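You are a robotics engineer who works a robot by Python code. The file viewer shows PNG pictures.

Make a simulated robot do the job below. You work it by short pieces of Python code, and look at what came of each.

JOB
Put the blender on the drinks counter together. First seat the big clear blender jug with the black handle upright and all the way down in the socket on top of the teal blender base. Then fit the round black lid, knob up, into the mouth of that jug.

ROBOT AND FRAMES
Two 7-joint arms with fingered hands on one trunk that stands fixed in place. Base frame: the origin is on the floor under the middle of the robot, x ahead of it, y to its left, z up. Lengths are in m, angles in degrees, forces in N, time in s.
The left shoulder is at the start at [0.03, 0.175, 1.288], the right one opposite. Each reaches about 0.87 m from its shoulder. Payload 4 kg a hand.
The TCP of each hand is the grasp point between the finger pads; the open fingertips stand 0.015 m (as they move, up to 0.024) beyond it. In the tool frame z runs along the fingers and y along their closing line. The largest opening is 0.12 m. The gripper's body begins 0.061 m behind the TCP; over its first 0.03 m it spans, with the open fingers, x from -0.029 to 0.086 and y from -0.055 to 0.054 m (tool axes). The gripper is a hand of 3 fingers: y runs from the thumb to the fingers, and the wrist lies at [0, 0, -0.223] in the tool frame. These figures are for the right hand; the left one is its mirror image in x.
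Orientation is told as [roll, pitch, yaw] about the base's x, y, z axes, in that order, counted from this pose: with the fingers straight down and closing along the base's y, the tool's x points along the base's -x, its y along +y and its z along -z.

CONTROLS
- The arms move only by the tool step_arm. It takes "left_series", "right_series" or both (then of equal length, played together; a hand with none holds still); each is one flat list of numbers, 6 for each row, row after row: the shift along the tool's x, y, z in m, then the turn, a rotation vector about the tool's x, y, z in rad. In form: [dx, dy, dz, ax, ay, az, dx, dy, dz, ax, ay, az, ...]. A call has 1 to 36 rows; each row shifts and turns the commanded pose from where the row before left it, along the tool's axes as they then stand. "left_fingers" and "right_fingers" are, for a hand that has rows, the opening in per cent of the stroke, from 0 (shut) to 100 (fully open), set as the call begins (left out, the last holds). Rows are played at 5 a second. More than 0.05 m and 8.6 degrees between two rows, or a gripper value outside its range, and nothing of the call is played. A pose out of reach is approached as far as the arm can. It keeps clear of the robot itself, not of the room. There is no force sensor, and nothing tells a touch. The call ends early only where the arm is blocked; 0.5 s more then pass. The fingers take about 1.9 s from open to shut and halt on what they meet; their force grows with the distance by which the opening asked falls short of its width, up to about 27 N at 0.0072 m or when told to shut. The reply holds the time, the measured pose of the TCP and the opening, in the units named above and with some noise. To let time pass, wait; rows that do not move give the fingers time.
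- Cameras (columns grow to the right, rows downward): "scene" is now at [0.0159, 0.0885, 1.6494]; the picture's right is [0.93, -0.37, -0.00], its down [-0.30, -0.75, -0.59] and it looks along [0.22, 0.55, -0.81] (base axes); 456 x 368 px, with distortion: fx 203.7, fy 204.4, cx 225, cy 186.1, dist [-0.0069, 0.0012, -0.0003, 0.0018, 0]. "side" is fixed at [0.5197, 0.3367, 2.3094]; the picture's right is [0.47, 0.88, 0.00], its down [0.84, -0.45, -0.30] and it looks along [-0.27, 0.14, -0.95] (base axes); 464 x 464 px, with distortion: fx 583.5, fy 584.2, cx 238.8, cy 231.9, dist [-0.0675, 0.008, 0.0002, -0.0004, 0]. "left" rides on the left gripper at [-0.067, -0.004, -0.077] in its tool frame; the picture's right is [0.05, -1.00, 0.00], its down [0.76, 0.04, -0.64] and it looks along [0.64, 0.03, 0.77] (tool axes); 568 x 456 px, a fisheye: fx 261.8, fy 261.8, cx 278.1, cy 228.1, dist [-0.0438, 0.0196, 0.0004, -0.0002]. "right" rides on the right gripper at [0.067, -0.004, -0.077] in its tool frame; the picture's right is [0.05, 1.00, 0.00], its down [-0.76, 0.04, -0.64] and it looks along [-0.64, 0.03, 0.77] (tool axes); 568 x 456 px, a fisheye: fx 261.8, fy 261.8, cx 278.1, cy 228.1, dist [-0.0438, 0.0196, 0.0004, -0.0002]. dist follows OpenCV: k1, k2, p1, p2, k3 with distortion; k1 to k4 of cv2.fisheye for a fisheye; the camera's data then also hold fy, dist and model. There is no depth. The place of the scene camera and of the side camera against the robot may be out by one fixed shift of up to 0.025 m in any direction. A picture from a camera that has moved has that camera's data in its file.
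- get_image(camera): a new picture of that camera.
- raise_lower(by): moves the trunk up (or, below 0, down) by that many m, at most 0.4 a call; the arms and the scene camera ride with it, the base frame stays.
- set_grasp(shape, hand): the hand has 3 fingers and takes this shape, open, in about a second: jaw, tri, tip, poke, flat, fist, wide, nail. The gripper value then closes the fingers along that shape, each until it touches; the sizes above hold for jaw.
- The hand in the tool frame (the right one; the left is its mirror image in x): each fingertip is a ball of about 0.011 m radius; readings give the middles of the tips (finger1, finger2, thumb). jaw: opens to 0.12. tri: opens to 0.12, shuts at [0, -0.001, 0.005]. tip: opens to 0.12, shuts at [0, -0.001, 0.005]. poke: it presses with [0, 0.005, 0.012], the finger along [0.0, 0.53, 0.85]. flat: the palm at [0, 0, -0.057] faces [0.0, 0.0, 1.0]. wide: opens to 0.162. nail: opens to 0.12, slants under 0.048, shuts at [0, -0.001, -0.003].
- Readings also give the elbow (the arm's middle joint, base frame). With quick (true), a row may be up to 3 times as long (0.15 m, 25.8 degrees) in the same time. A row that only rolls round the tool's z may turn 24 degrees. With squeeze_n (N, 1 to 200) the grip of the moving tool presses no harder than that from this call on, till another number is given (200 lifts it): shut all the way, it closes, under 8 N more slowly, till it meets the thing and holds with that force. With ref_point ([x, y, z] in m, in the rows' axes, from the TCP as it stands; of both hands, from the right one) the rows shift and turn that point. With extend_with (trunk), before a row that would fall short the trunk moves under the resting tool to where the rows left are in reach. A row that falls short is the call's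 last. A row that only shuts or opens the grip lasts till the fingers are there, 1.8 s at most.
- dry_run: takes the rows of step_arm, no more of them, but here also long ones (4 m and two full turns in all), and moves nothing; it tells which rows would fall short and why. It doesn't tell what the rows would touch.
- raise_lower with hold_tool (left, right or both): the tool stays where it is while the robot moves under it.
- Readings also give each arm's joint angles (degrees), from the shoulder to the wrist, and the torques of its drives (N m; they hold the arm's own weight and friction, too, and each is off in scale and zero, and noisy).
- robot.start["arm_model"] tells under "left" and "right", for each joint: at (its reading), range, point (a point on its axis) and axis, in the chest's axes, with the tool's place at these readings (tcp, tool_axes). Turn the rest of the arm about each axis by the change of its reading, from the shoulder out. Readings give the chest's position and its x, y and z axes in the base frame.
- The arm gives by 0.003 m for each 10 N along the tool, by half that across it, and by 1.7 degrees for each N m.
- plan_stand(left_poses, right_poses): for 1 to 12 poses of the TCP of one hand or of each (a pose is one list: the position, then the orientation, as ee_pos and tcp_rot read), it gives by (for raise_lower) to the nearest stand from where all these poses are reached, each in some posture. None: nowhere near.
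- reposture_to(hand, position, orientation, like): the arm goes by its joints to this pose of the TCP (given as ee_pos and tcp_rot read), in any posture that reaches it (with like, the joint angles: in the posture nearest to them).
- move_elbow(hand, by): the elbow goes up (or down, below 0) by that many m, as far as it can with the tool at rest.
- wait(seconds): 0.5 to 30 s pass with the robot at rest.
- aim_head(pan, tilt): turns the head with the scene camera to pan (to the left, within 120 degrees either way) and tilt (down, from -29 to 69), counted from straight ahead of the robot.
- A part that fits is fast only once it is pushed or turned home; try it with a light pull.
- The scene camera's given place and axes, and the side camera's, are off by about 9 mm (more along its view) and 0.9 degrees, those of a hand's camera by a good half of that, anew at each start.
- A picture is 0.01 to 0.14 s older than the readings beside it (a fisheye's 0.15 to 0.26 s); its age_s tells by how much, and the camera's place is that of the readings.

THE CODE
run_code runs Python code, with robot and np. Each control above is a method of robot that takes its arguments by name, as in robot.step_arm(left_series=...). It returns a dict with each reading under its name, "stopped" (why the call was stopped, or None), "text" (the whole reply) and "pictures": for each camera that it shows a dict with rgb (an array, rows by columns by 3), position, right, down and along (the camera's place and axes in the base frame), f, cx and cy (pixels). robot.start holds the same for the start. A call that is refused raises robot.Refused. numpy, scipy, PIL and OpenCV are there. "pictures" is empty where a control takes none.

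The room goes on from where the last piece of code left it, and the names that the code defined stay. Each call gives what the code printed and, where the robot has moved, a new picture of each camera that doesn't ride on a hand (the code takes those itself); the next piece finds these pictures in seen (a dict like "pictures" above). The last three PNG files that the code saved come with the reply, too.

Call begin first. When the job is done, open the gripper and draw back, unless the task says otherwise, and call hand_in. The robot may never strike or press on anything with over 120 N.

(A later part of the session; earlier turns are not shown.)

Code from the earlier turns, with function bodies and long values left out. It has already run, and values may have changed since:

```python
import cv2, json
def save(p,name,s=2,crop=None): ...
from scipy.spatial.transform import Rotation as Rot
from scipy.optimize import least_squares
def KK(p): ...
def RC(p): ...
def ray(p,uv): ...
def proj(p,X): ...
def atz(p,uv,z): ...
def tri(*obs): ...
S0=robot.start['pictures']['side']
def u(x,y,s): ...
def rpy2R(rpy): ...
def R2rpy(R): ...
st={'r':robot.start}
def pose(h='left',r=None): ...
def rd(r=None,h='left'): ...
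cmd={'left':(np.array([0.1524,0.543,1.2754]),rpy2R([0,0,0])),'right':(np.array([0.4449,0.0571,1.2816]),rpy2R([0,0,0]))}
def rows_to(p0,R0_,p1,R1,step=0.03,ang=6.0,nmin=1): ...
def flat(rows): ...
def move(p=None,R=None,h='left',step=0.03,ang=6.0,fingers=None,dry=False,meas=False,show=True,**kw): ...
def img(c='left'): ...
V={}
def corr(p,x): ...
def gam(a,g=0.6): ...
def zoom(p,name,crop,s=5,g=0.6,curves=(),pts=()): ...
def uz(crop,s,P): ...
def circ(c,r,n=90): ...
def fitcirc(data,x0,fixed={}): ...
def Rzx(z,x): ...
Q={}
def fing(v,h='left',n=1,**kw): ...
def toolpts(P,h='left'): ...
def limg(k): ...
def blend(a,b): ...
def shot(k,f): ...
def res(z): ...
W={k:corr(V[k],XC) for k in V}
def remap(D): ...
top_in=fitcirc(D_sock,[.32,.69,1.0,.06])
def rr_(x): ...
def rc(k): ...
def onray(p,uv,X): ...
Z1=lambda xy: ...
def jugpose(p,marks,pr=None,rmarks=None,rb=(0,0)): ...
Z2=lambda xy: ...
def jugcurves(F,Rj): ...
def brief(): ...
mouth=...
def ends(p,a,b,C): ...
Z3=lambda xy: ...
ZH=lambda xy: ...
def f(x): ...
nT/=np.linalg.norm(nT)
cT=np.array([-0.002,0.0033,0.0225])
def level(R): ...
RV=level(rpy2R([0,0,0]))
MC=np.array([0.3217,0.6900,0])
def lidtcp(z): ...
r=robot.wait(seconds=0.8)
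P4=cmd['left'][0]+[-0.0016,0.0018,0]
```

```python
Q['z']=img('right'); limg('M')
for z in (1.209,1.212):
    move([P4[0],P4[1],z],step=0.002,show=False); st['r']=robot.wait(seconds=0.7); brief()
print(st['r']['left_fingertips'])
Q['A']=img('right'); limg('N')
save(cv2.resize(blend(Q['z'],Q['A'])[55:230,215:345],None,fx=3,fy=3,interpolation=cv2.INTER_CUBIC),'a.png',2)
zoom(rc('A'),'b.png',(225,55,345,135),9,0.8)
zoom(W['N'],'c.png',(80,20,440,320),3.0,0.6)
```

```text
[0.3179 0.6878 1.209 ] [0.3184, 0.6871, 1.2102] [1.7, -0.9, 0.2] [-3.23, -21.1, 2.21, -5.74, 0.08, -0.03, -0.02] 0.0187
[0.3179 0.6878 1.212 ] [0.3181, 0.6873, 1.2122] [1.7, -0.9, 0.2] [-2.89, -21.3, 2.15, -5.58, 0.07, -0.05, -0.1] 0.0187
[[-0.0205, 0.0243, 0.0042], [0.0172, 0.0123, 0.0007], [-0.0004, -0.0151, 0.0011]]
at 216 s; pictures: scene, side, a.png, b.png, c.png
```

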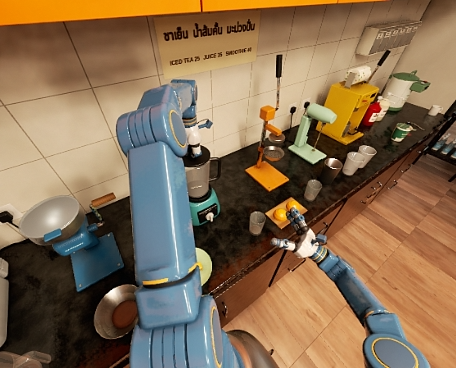

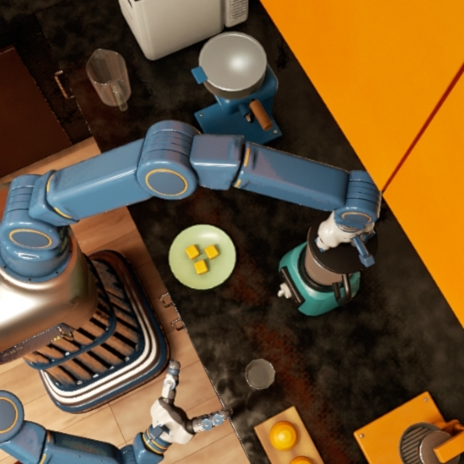

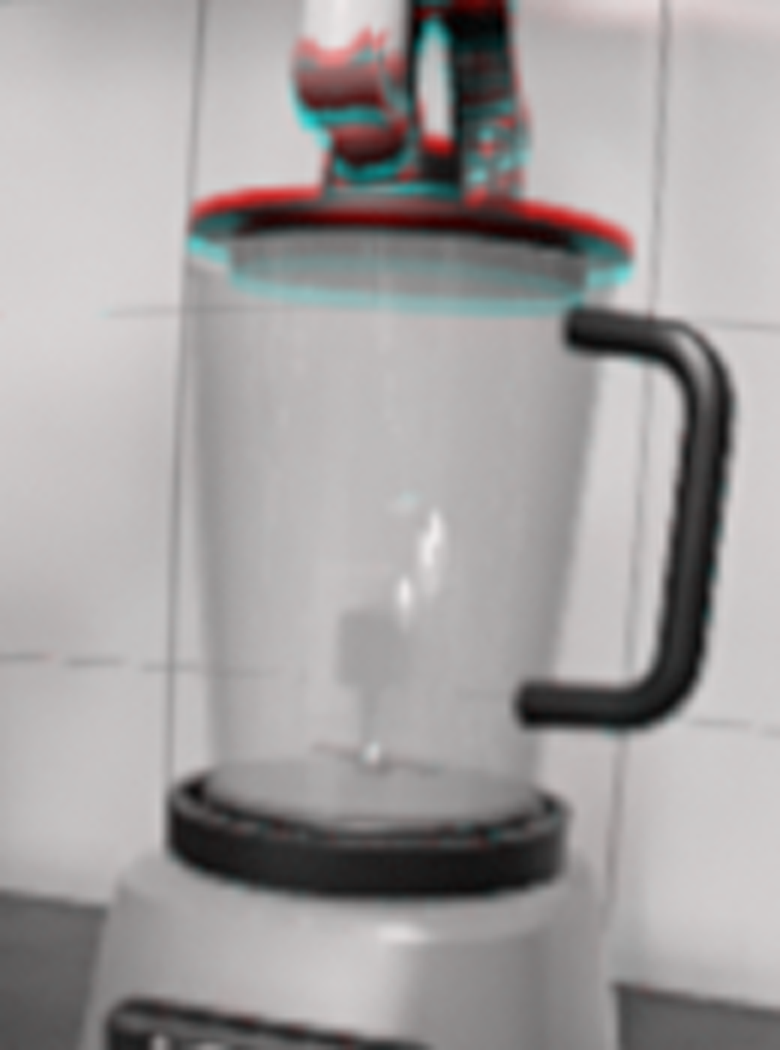

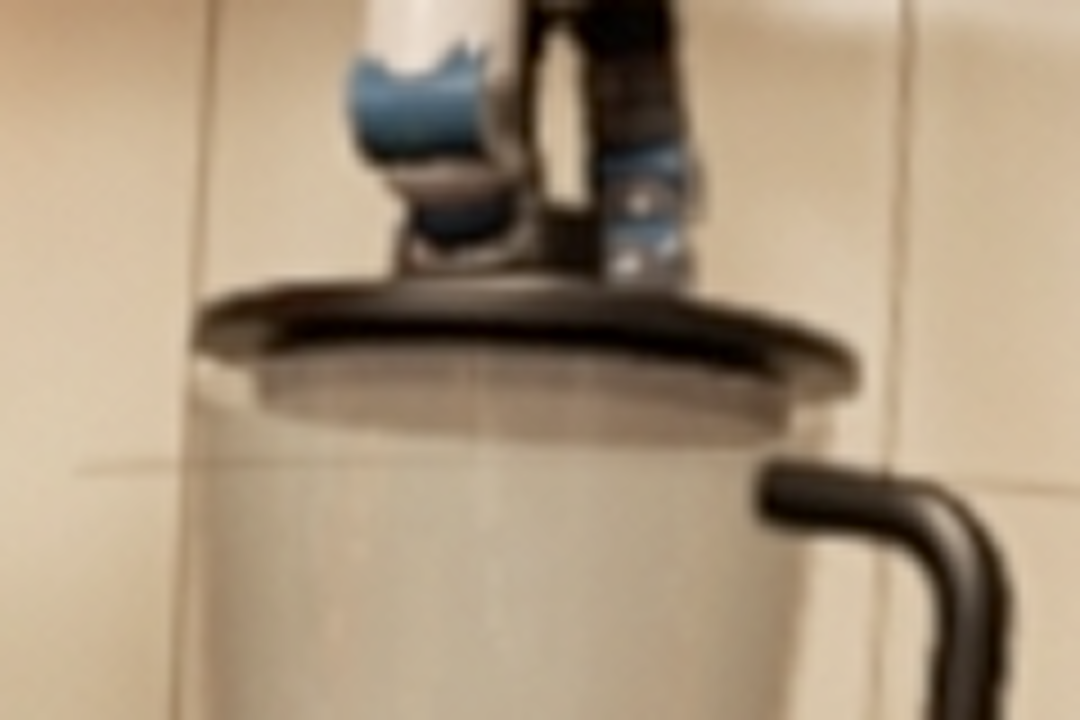

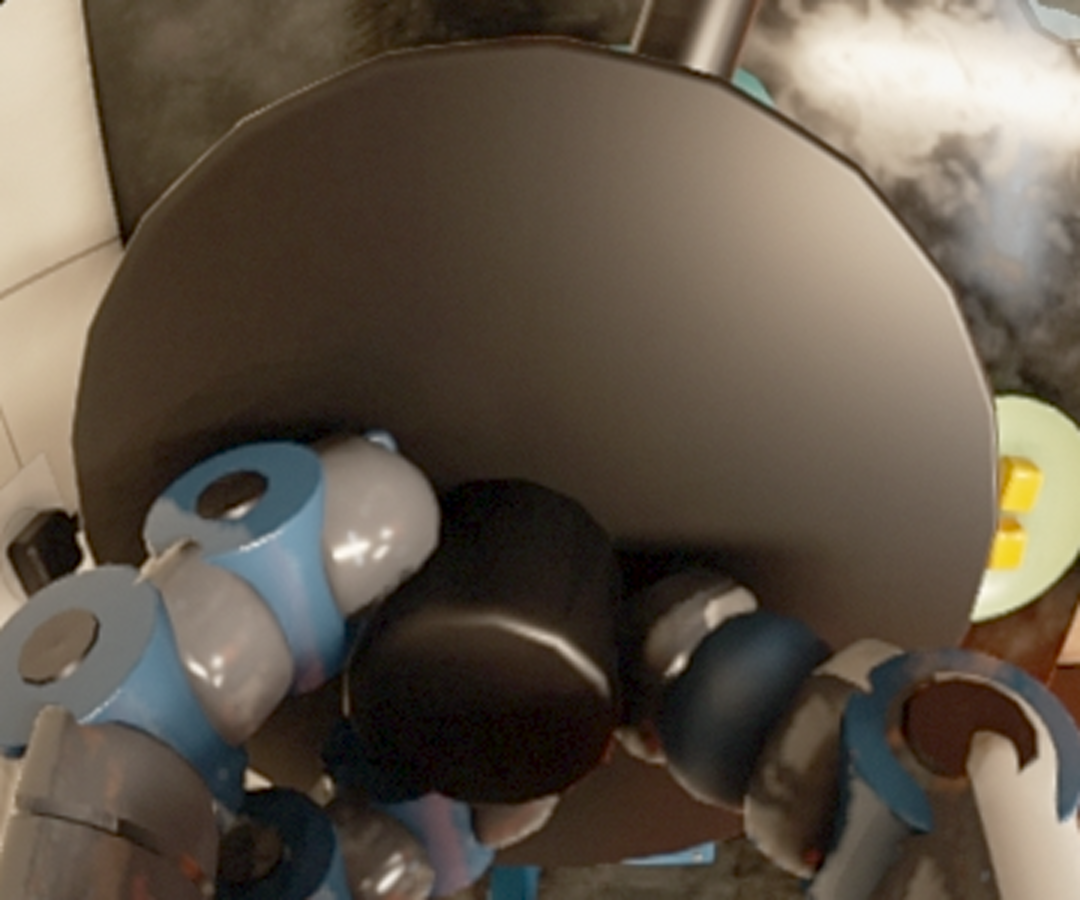

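```python
ZN=lambda xy: uz((80,20),3.0,xy)
def lidfit(p,rimpts,kpts,x0):
    def f(x):
        Rr=Rot.from_rotvec([x[3],x[4],0]).as_matrix(); o=[]
        for pts,h_,r_ in ((rimpts,0,0.0703),(kpts,0.0278,0.0152)):
            c=proj(p,x[:3]+circ([0,0,h_],r_,360)@Rr.T); c2=np.roll(c,-1,0)
            for q in pts:
                i=np.argmin(np.linalg.norm((c+c2)/2-q,axis=1)); t=c2[i]-c[i]; t/=np.linalg.norm(t); d=q-c[i]; o.append(t[0]*d[1]-t[1]*d[0])
        return np.array(o)
    x=least_squares(f,np.r_[x0,0,0],x_scale=0.01).x; n=Rot.from_rotvec([x[3],x[4],0]).as_matrix()[:,2]
    print('lid centre',x[:3],'normal',n,'rms',np.sqrt(np.mean(f(x)**2))); return x[:3],n
Pm,Rm=pose()
c,n=lidfit(W['N'],ZN([(550,40),(725,82),(860,172),(955,292),(996,410),(997,530),(970,630),(690,850),(560,865),(76,520),(73,440),(92,325),(142,218),(240,122),(385,56)]),
  ZN([(480,618),(545,640),(600,690),(612,730),(570,787),(500,803),(420,795),(362,752),(346,690),(385,635)]),Pm+[0,0,-0.02])
print('in tool',Rm.T@(c-Pm),Rm.T@n)
Z4=lambda xy: uz((225,55),9,xy)
ends(rc('A'),Z4((193,338)),Z4((860,378)),mouth[:3]); ends(rc('A'),Z4((191,388)),Z4((833,418)),mouth[:3])
```

```text
lid centre [0.3233 0.6953 1.1931] normal [0.0067 0.0071 1.    ] rms 0.6848707167201098
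in tool [-0.0049  0.0074  0.0194] [-0.0225  0.0367 -0.9991]
lat dir [0.9473 0.3204 0.    ] width 0.1383 slope deg -0.68 lat off 0.0036 dz 0.014
lat dir [0.9473 0.3204 0.    ] width 0.133 slope deg 0.02 lat off 0.0011 dz 0.0037
at 216 s; pictures: none, as the robot has not moved
```

```python
c_=np.cross(n,[0,0,1]); Rl=Rot.from_rotvec(c_).as_matrix()
P5=cmd['left'][0]+[-0.0012,-0.0048,0]
move(P5,Rl@cmd['left'][1],step=0.002,show=False); st['r']=robot.wait(seconds=0.5); brief()
for z in (1.207,1.204,1.202):
    move([P5[0],P5[1],z],step=0.003,show=False); st['r']=robot.wait(seconds=0.5); brief()
Q['B']=img('right'); zoom(rc('B'),'a.png',(225,55,345,135),9,0.8)
fing(50); robot.wait(seconds=0.5)
move([P5[0],P5[1],1.255],step=0.008); r=robot.wait(seconds=0.7); st['r']=r
Q['C']=img('right'); zoom(rc('C'),'b.png',(225,55,345,135),9,0.8)
limg('O'); zoom(W['O'],'c.png',(100,20,440,320),3.2,0.6,curves=[circ([mouth[0],mouth[1],1.185],.0703)])
```

```text
[0.3167 0.683  1.212 ] [0.3184, 0.6811, 1.2136] [2.2, -1.1, 0.1] [-3.2, -20.45, 1.87, -5.78, 0.1, -0.03, -0.06] 0.0184
[0.3167 0.683  1.207 ] [0.3177, 0.681, 1.2077] [2.2, -1.1, 0.1] [-3.06, -20.74, 2.42, -6.11, 0.1, -0.09, -0.02] 0.0189
[0.3167 0.683  1.204 ] [0.3175, 0.6823, 1.2052] [2.2, -1.1, 0.1] [-3.08, -21.04, 2.07, -6.12, 0.07, -0.06, -0.04] 0.0189
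[0.3167 0.683  1.202 ] [0.3176, 0.681, 1.2047] [2.2, -1.2, 0.1] [-2.95, -19.78, 1.99, -5.34, 0.06, 0.02, -0.04] 0.0188
t 223.3 stop None pos [0.3179, 0.6825, 1.2041] rot [2.3, -1.1, 0.1] open 0.0696 
  q [60.3, 30.5, 7.6, 60.5, -16.7, 70.7, 38.5] tau [-3.22, -19.26, 1.88, -4.99, 0.1, 0.05, 0.06] elbow [0.133, 0.4275, 1.483] chest 1.2878
  tips [[-0.0154, 0.0412, 0.0045], [0.0156, 0.0415, 0.0043], [-0.0004, -0.0559, 0.0005]]
t 225.9 stop None pos [0.3186, 0.6828, 1.256] rot [2.3, -1.2, 0.2] open 0.0597 
  q [58.8, 28.9, 7.3, 53.8, -16.1, 79.0, 37.5] tau [-2.68, -19.76, 1.63, -5.91, 0.15, 0.04, -0.08] elbow [0.1327, 0.4249, 1.4907] chest 1.2879
at 227 s; pictures: scene, side, a.png, b.png, c.png
```

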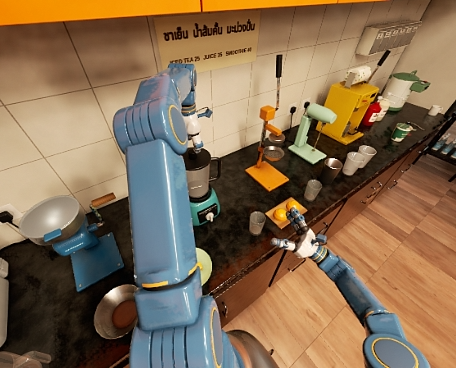

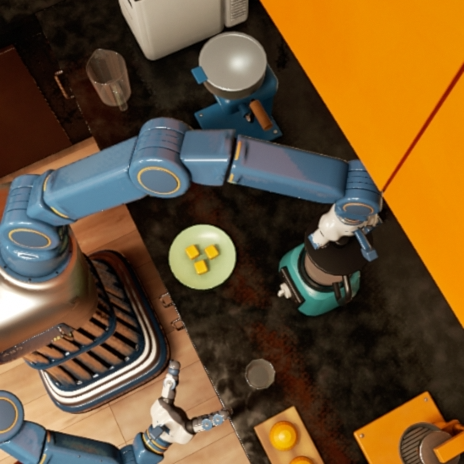

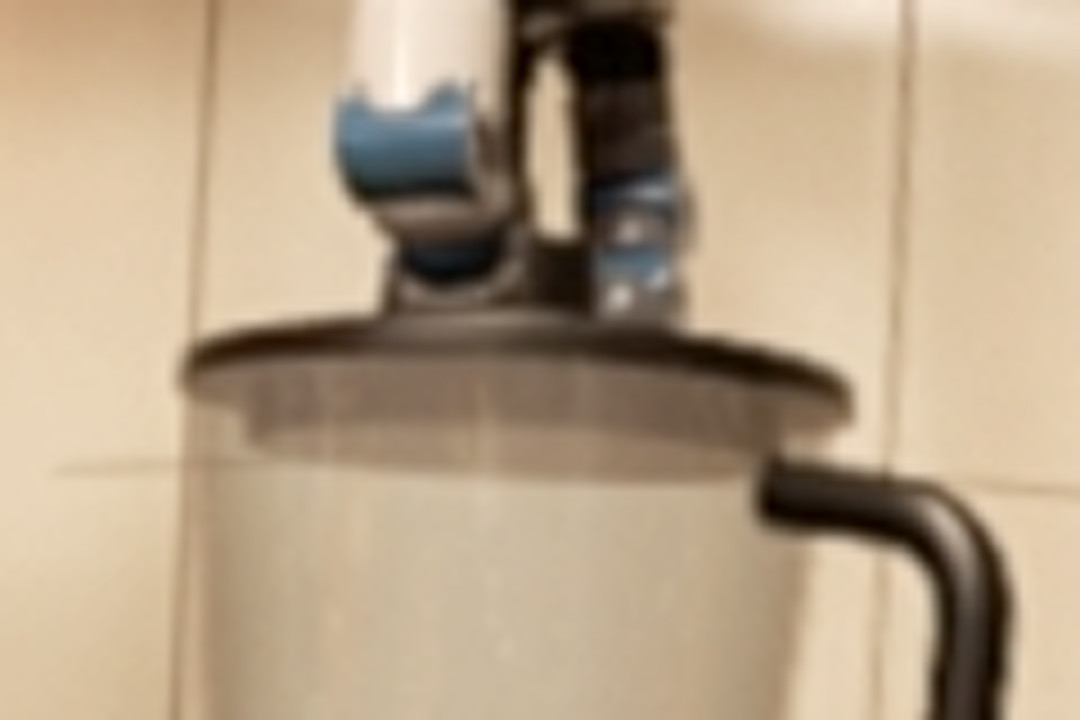

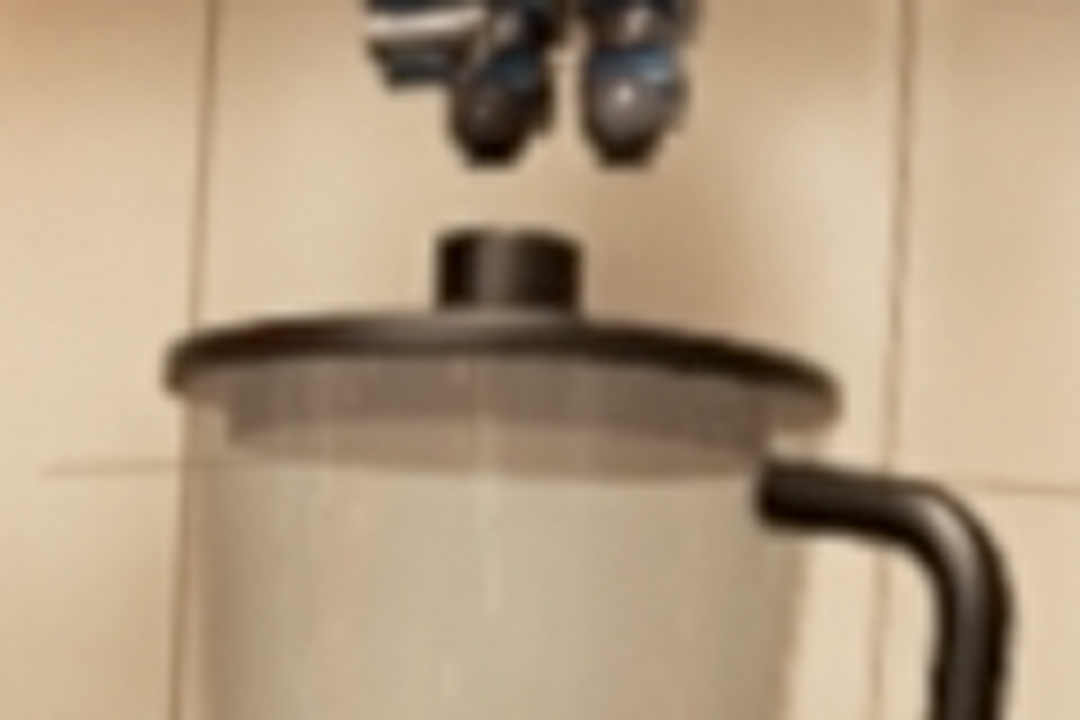

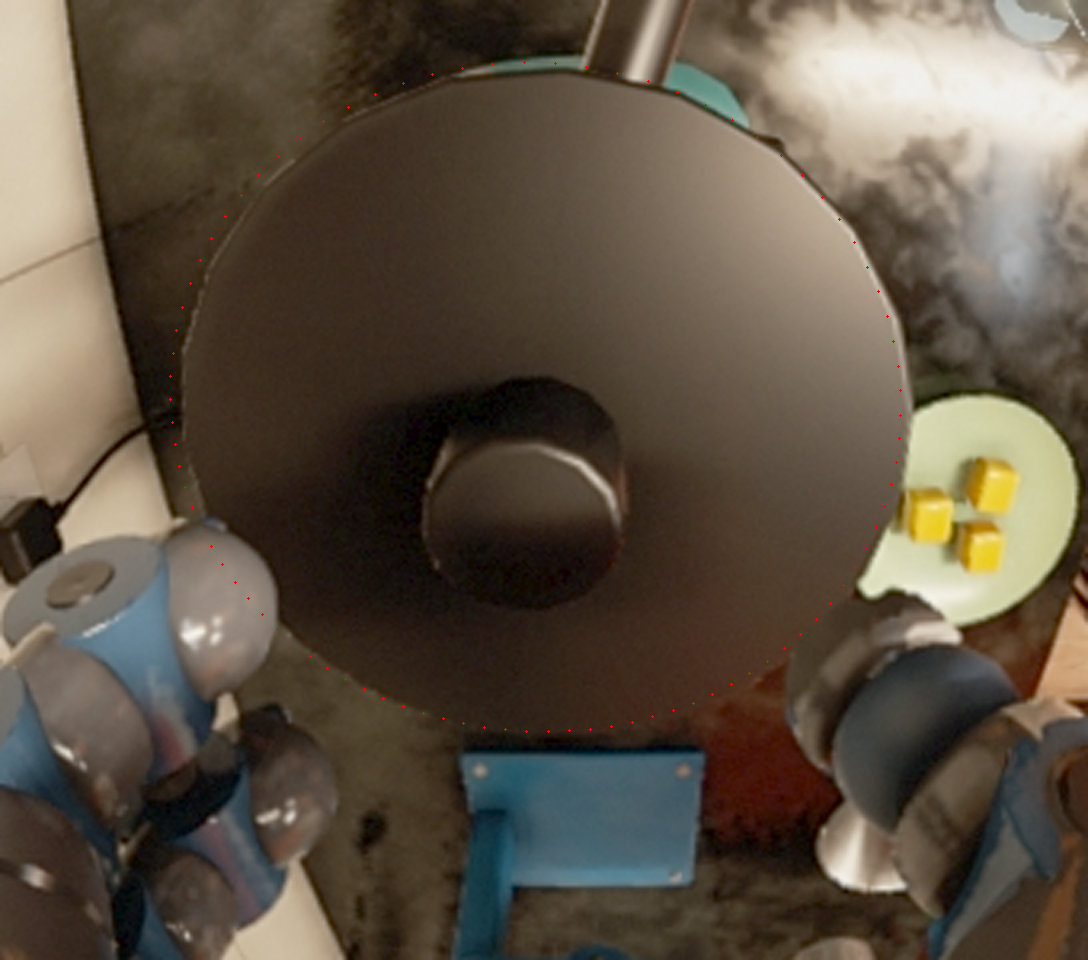

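```python
ZO=lambda xy: uz((100,20),3.2,xy)
c,n=lidfit(W['O'],ZO([(560,70),(680,92),(780,148),(855,235),(900,335),(912,420),(895,520),(780,650),(680,708),(540,735),(400,706),(290,635),(190,470),(182,370),(210,265),(275,178),(360,110),(460,76)]),
  ZO([(520,442),(585,463),(618,500),(624,535),(590,590),(525,608),(460,592),(425,535),(432,485),(470,452)]),[.32,.688,1.185])
RV0=rpy2R([0,0,0])
P6=np.array([c[0]-0.001,c[1]-0.0015,1.209])
move(P6+[0,0,0.03],RV0,step=0.008,ang=1.5,show=False); dP=cmd['left'][0]-pose()[0]; print(dP)
move(P6+[dP[0],dP[1],-0.001],RV0,step=0.006)
fing(0,squeeze_n=6); r=robot.wait(seconds=1.5); st['r']=r; rd(); print(r['left_fingertips'])
Q['D']=img('right'); zoom(rc('D'),'b.png',(225,55,345,135),9,0.8)
limg('P'); zoom(W['P'],'c.png',(100,20,440,320),3.2,0.6,curves=[circ([mouth[0],mouth[1],1.185],.0703)])
```

```text
lid centre [0.3202 0.6879 1.185 ] normal [-0.0112 -0.0052  0.9999] rms 0.8435684520118708
[ 0.      0.0005 -0.0012]
t 229.3 stop None pos [0.3188, 0.686, 1.2092] rot [0.0, -0.2, 0.1] open 0.0597 
  q [61.1, 33.5, 9.6, 53.7, -17.3, 77.0, 37.9] tau [-3.16, -21.23, 2.13, -5.49, 0.13, 0.02, -0.09] elbow [0.1409, 0.4358, 1.468] chest 1.2879
t 231.3 stop None pos [0.3199, 0.6862, 1.21] rot [0.0, -0.2, 0.0] open 0.0217 
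  q [61.0, 33.6, 9.6, 53.6, -17.3, 77.1, 37.9] tau [-3.13, -21.06, 2.28, -5.99, 0.12, 0.06, -0.05] elbow [0.1409, 0.4358, 1.468] chest 1.2878
  tips [[-0.0165, 0.0228, 0.0051], [0.016, 0.021, 0.0048], [-0.0006, -0.022, 0.0023]]
t 232.8 stop None pos [0.32, 0.6862, 1.2101] rot [0.0, -0.2, 0.0] open 0.0211 
  q [61.0, 33.6, 9.6, 53.6, -17.3, 77.1, 37.9] tau [-3.26, -21.32, 2.02, -6.02, 0.08, 0.03, -0.03] elbow [0.1409, 0.4358, 1.468] chest 1.2878
[[-0.0165, 0.0228, 0.0051], [0.016, 0.0214, 0.0049], [0.0003, -0.0213, 0.0026]]
at 233 s; pictures: scene, side, b.png, c.png
```

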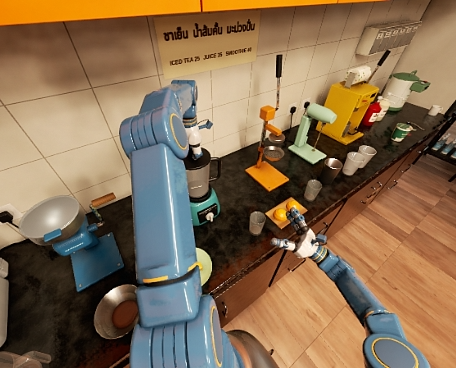

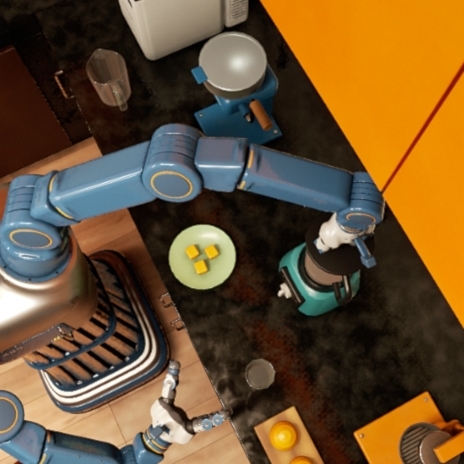

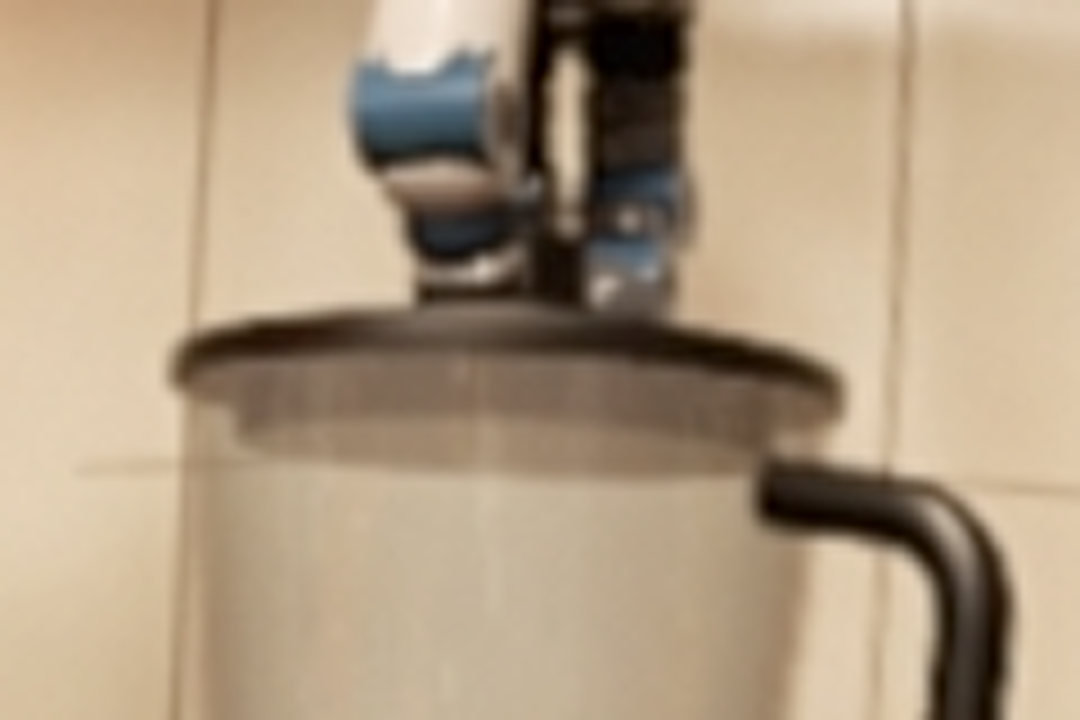

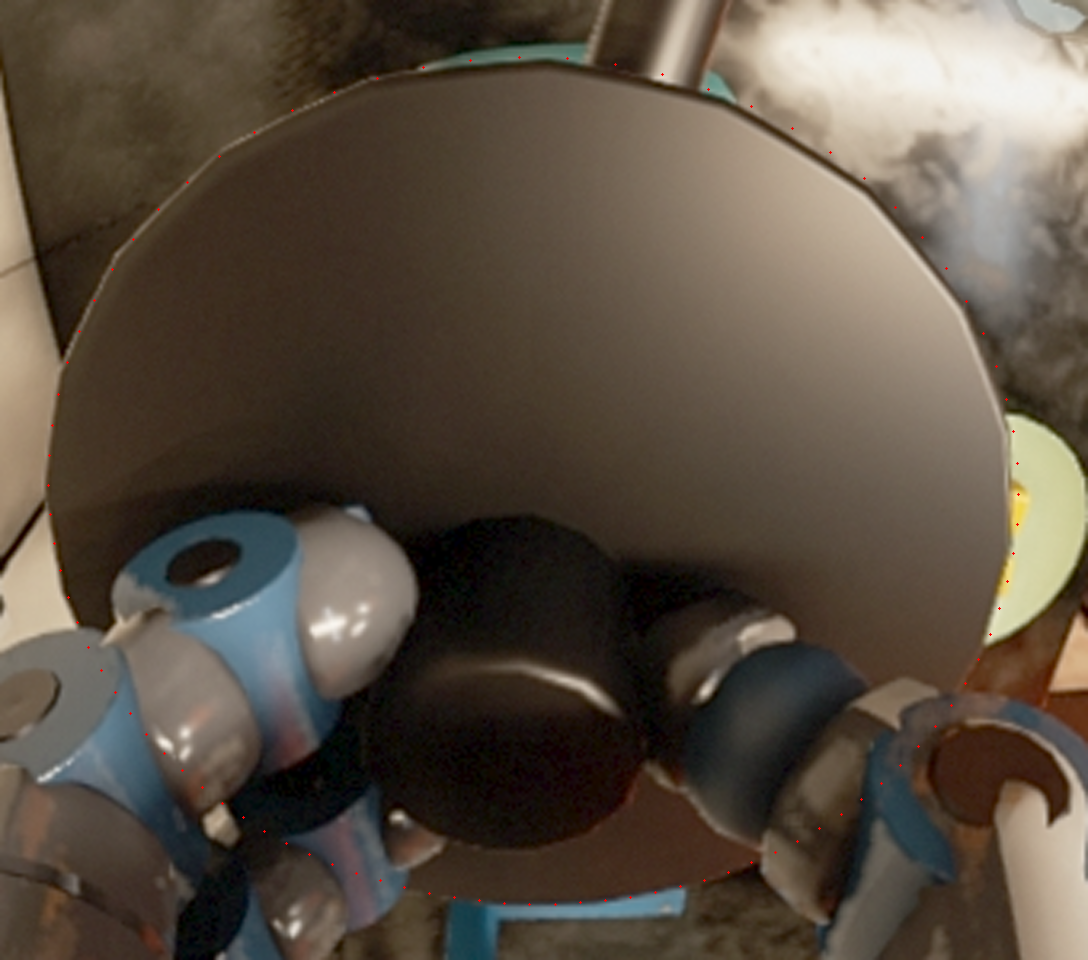

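```python
P7=cmd['left'][0]+[0.0009,0.0004,0]
move(P7,step=0.002,show=False); robot.wait(seconds=0.5)
fing(62,squeeze_n=200); st['r']=robot.wait(seconds=1.0); brief(); print(st['r']['left_fingertips'])
Q['E']=img('right'); limg('Q')
P8=P7+[0,0.002,0]
for z in (1.204,1.200,1.196,1.192,1.188,1.185):
    move([P8[0],P8[1],z],step=0.002,show=False); st['r']=robot.wait(seconds=0.6); brief()
    if st['r']['left_joint torques'][1]>-4: break
print(st['r']['left_fingertips'])
Q['F']=img('right'); limg('R')
save(cv2.resize(blend(Q['E'],Q['F'])[55:230,215:345],None,fx=3,fy=3,interpolation=cv2.INTER_CUBIC),'a.png',2)
move([P8[0],P8[1],1.208],step=0.003,show=False)
move([P8[0],P8[1],1.255],step=0.008); r=robot.wait(seconds=0.7); st['r']=r
Q['G']=img('right'); zoom(rc('G'),'b.png',(225,55,345,135),9,0.8)
limg('S'); zoom(W['S'],'c.png',(100,20,440,320),3.2,0.6,curves=[circ([mouth[0],mouth[1],1.185],.0703)])
```

```text
t 235.7 stop None pos [0.3203, 0.6859, 1.2094] rot [0.0, -0.2, 0.0] open 0.0735 
  q [60.9, 33.8, 9.6, 53.3, -17.3, 77.2, 37.9] tau [-3.14, -21.5, 2.01, -5.45, 0.1, 0.02, -0.06] elbow [0.1412, 0.4375, 1.465] chest 1.2878
  tips [[-0.0147, 0.0469, 0.0034], [0.015, 0.0472, 0.0055], [0.0002, -0.0498, 0.0026]]
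[0.3202 0.6873 1.208 ] [0.3203, 0.6859, 1.2094] [0.0, -0.3, 0.0] [-2.88, -21.06, 1.98, -5.54, 0.09, 0.01, -0.09] 0.0738
[[-0.0145, 0.048, 0.0053], [0.015, 0.0472, 0.0055], [0.0002, -0.0498, 0.0026]]
[0.3202 0.6893 1.204 ] [0.3207, 0.6875, 1.2047] [0.0, -0.2, 0.0] [-3.41, -21.18, 1.89, -5.74, 0.09, 0.03, -0.08] 0.0742
[0.3202 0.6893 1.2   ] [0.3207, 0.6879, 1.205] [0.5, -0.1, 0.1] [-3.32, -17.52, 1.7, -3.42, 0.29, 0.13, -0.05] 0.0751
[0.3202 0.6893 1.196 ] [0.3205, 0.6877, 1.2048] [0.4, -0.1, 0.1] [-2.01, -12.4, 1.67, -1.89, 0.38, 0.24, -0.15] 0.0746
[0.3202 0.6893 1.192 ] [0.3186, 0.6871, 1.2045] [0.5, -0.3, 0.1] [-1.98, -9.07, 1.04, 0.53, 0.29, 0.08, 0.02] 0.0743
[0.3202 0.6893 1.188 ] [0.3206, 0.6891, 1.2045] [0.6, -0.3, 0.1] [-1.24, -4.8, 0.83, 2.55, 0.39, 0.28, 0.01] 0.074
[0.3202 0.6893 1.185 ] [0.321, 0.6881, 1.2055] [0.6, -0.4, 0.1] [-0.86, -1.41, 0.16, 3.81, 0.44, 0.14, 0.02] 0.0746
[[-0.0151, 0.0474, 0.0039], [0.0151, 0.0479, 0.0051], [-0.0004, -0.0493, 0.0032]]
t 249.1 stop None pos [0.3202, 0.6881, 1.2558] rot [0.0, -0.2, 0.1] open 0.0737 
  q [59.1, 33.6, 8.7, 45.0, -16.7, 85.5, 36.5] tau [-3.11, -20.4, 1.57, -5.23, 0.06, 0.01, -0.04] elbow [0.1443, 0.4365, 1.4662] chest 1.2877
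at 250 s; pictures: scene, side, a.png, b.png, c.png
```

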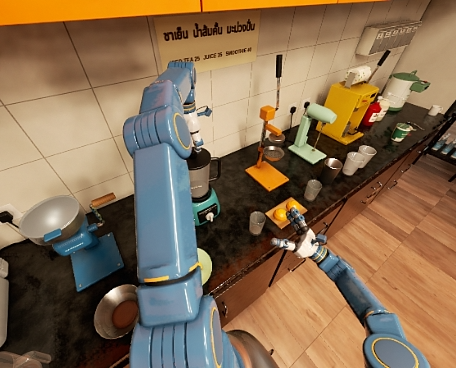

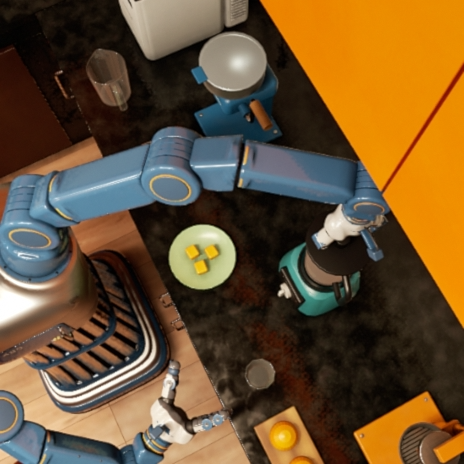

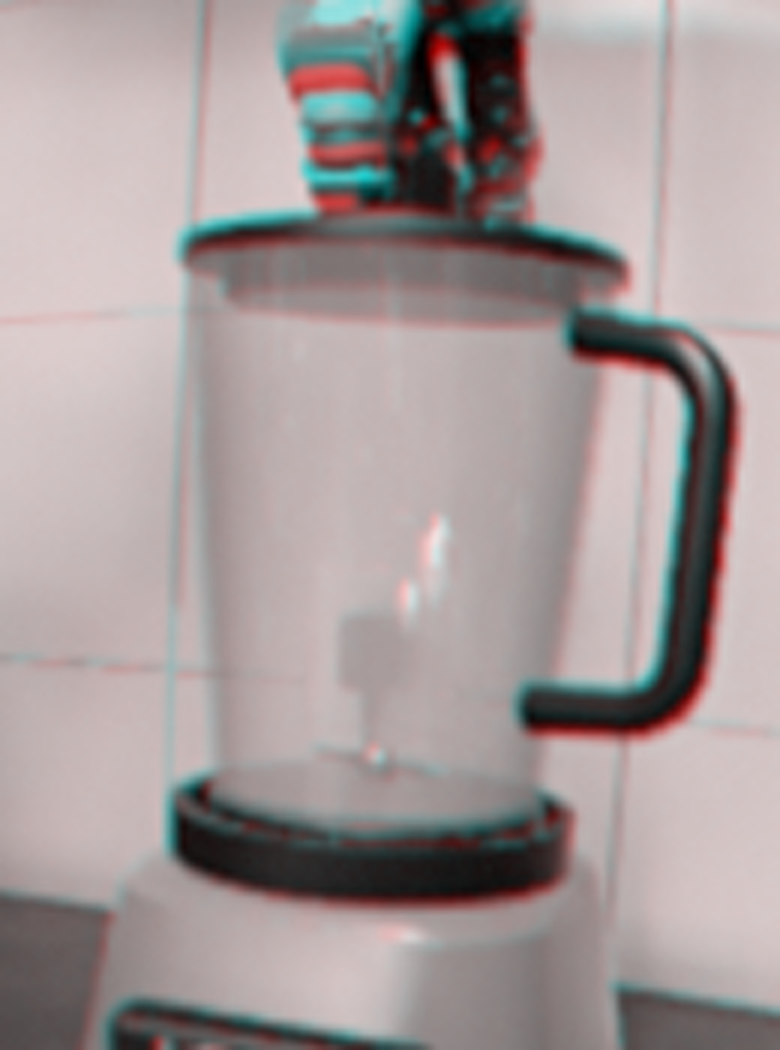

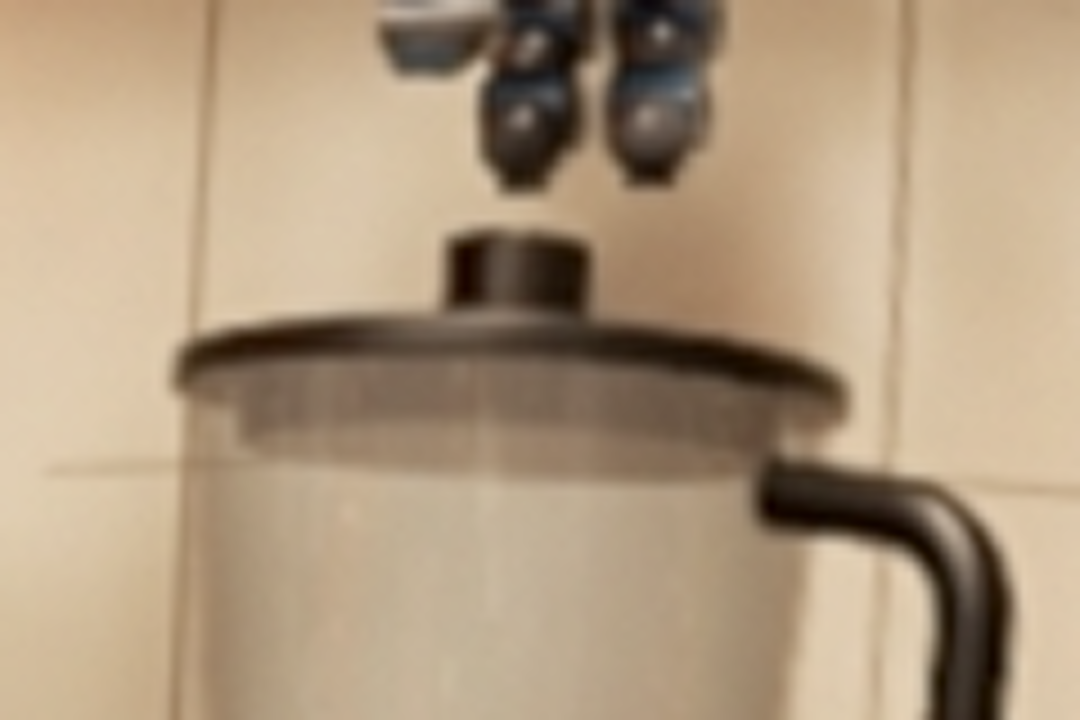

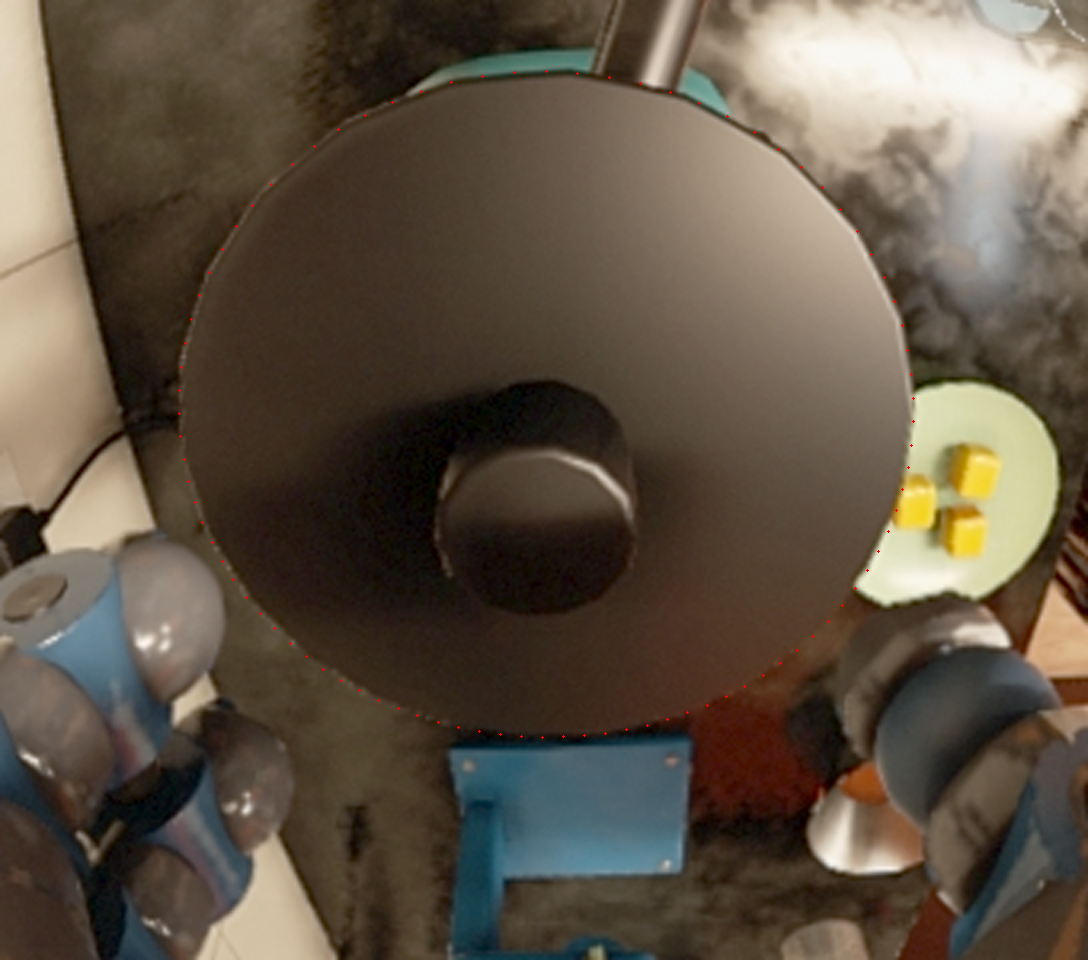

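```python
fing(100)
move([0.26,0.54,1.265],RV0,step=0.02,show=False)
move([0.16,0.50,1.275],RV0,step=0.02); robot.wait(seconds=2)
Q['H']=img('right'); save(Q['H'],'a.png',2)
move(cmd['right'][0]+[0.0,-0.10,0.03],h='right',step=0.02); robot.wait(seconds=1)
S1=img('side'); save(blend(S0,S1),'b.png',2.3)
save(img('scene'),'c.png',2.3)
```

```text
t 250.9 stop None pos [0.3201, 0.6882, 1.2556] rot [0.0, -0.2, 0.1] open 0.1186 
  q [59.1, 33.6, 8.7, 45.0, -16.8, 85.5, 36.5] tau [-2.76, -21.1, 1.53, -5.47, 0.09, 0.02, -0.06] elbow [0.1448, 0.4354, 1.4668] chest 1.2877
  tips [[-0.0147, 0.0695, 0.0047], [0.0151, 0.0702, 0.0054], [0.0001, -0.0719, 0.0035]]
t 255.0 stop None pos [0.1597, 0.4966, 1.2764] rot [0.0, -0.2, 0.2] open 0.1189 
  q [65.9, -13.7, 4.1, 114.5, -9.3, 61.6, 31.6] tau [-1.09, -9.57, 1.35, -5.59, 0.05, 0.11, 0.0] elbow [0.0131, 0.2497, 1.6171] chest 1.288
t 258.7 stop None pos [0.4485, 0.2005, 1.1085] rot [-179.6, 70.6, 111.1] open 0.1198 
  q [8.9, 96.0, 32.0, 63.3, 48.2, 76.6, -48.5] tau [-7.18, -15.64, 5.82, -1.94, 0.78, 0.94, 0.23] elbow [0.3566, -0.1864, 1.2155] chest 1.2915
at 260 s; pictures: scene, side, a.png, b.png, c.png
```

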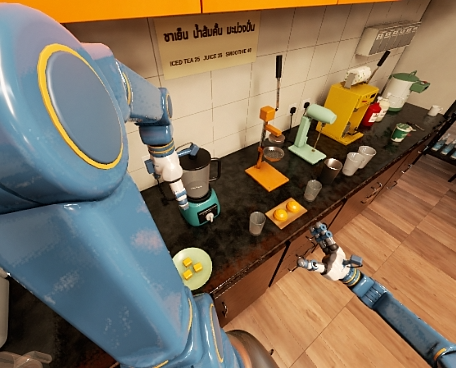

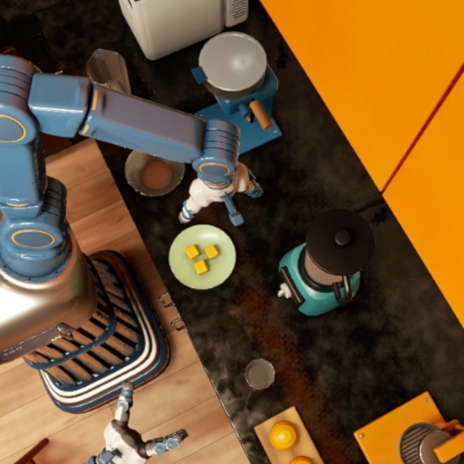

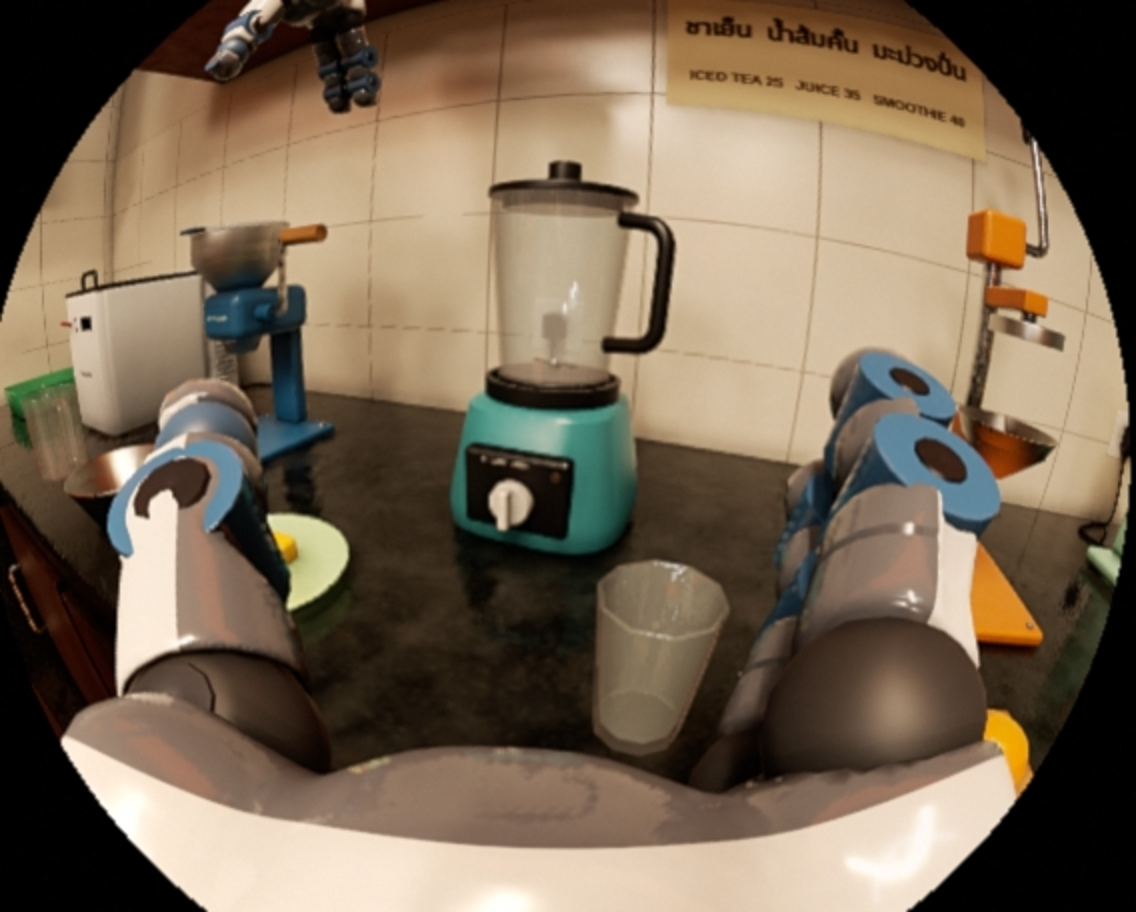

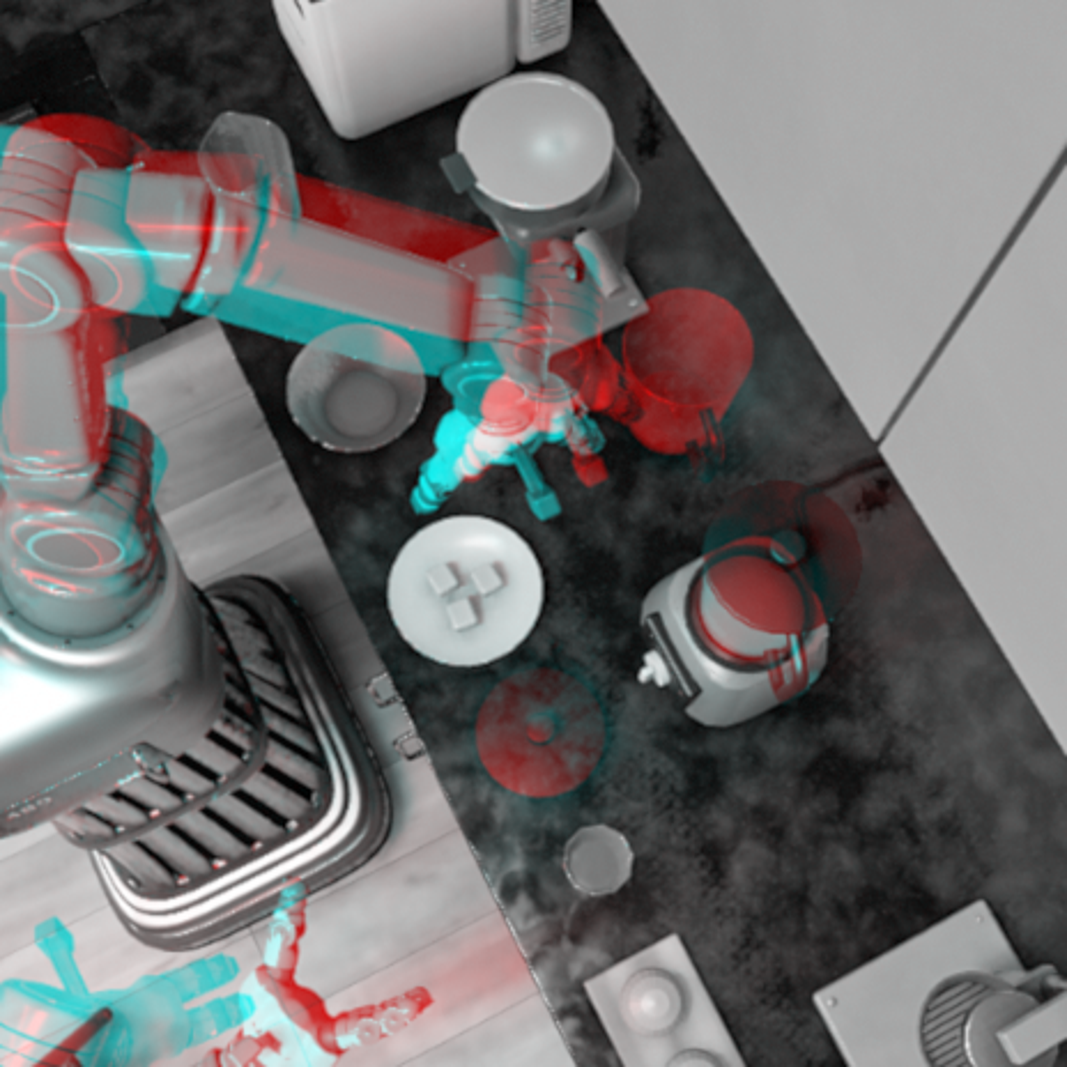

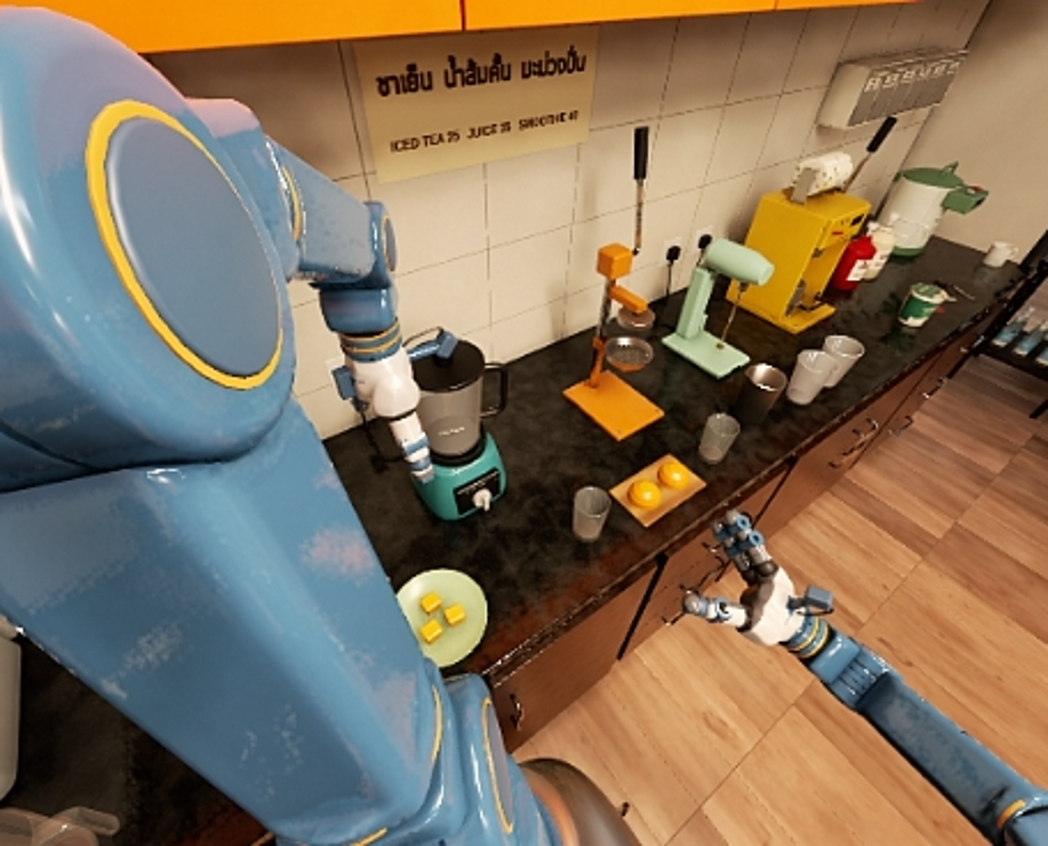

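Request:
hand_in()

```text
Handed in.
```

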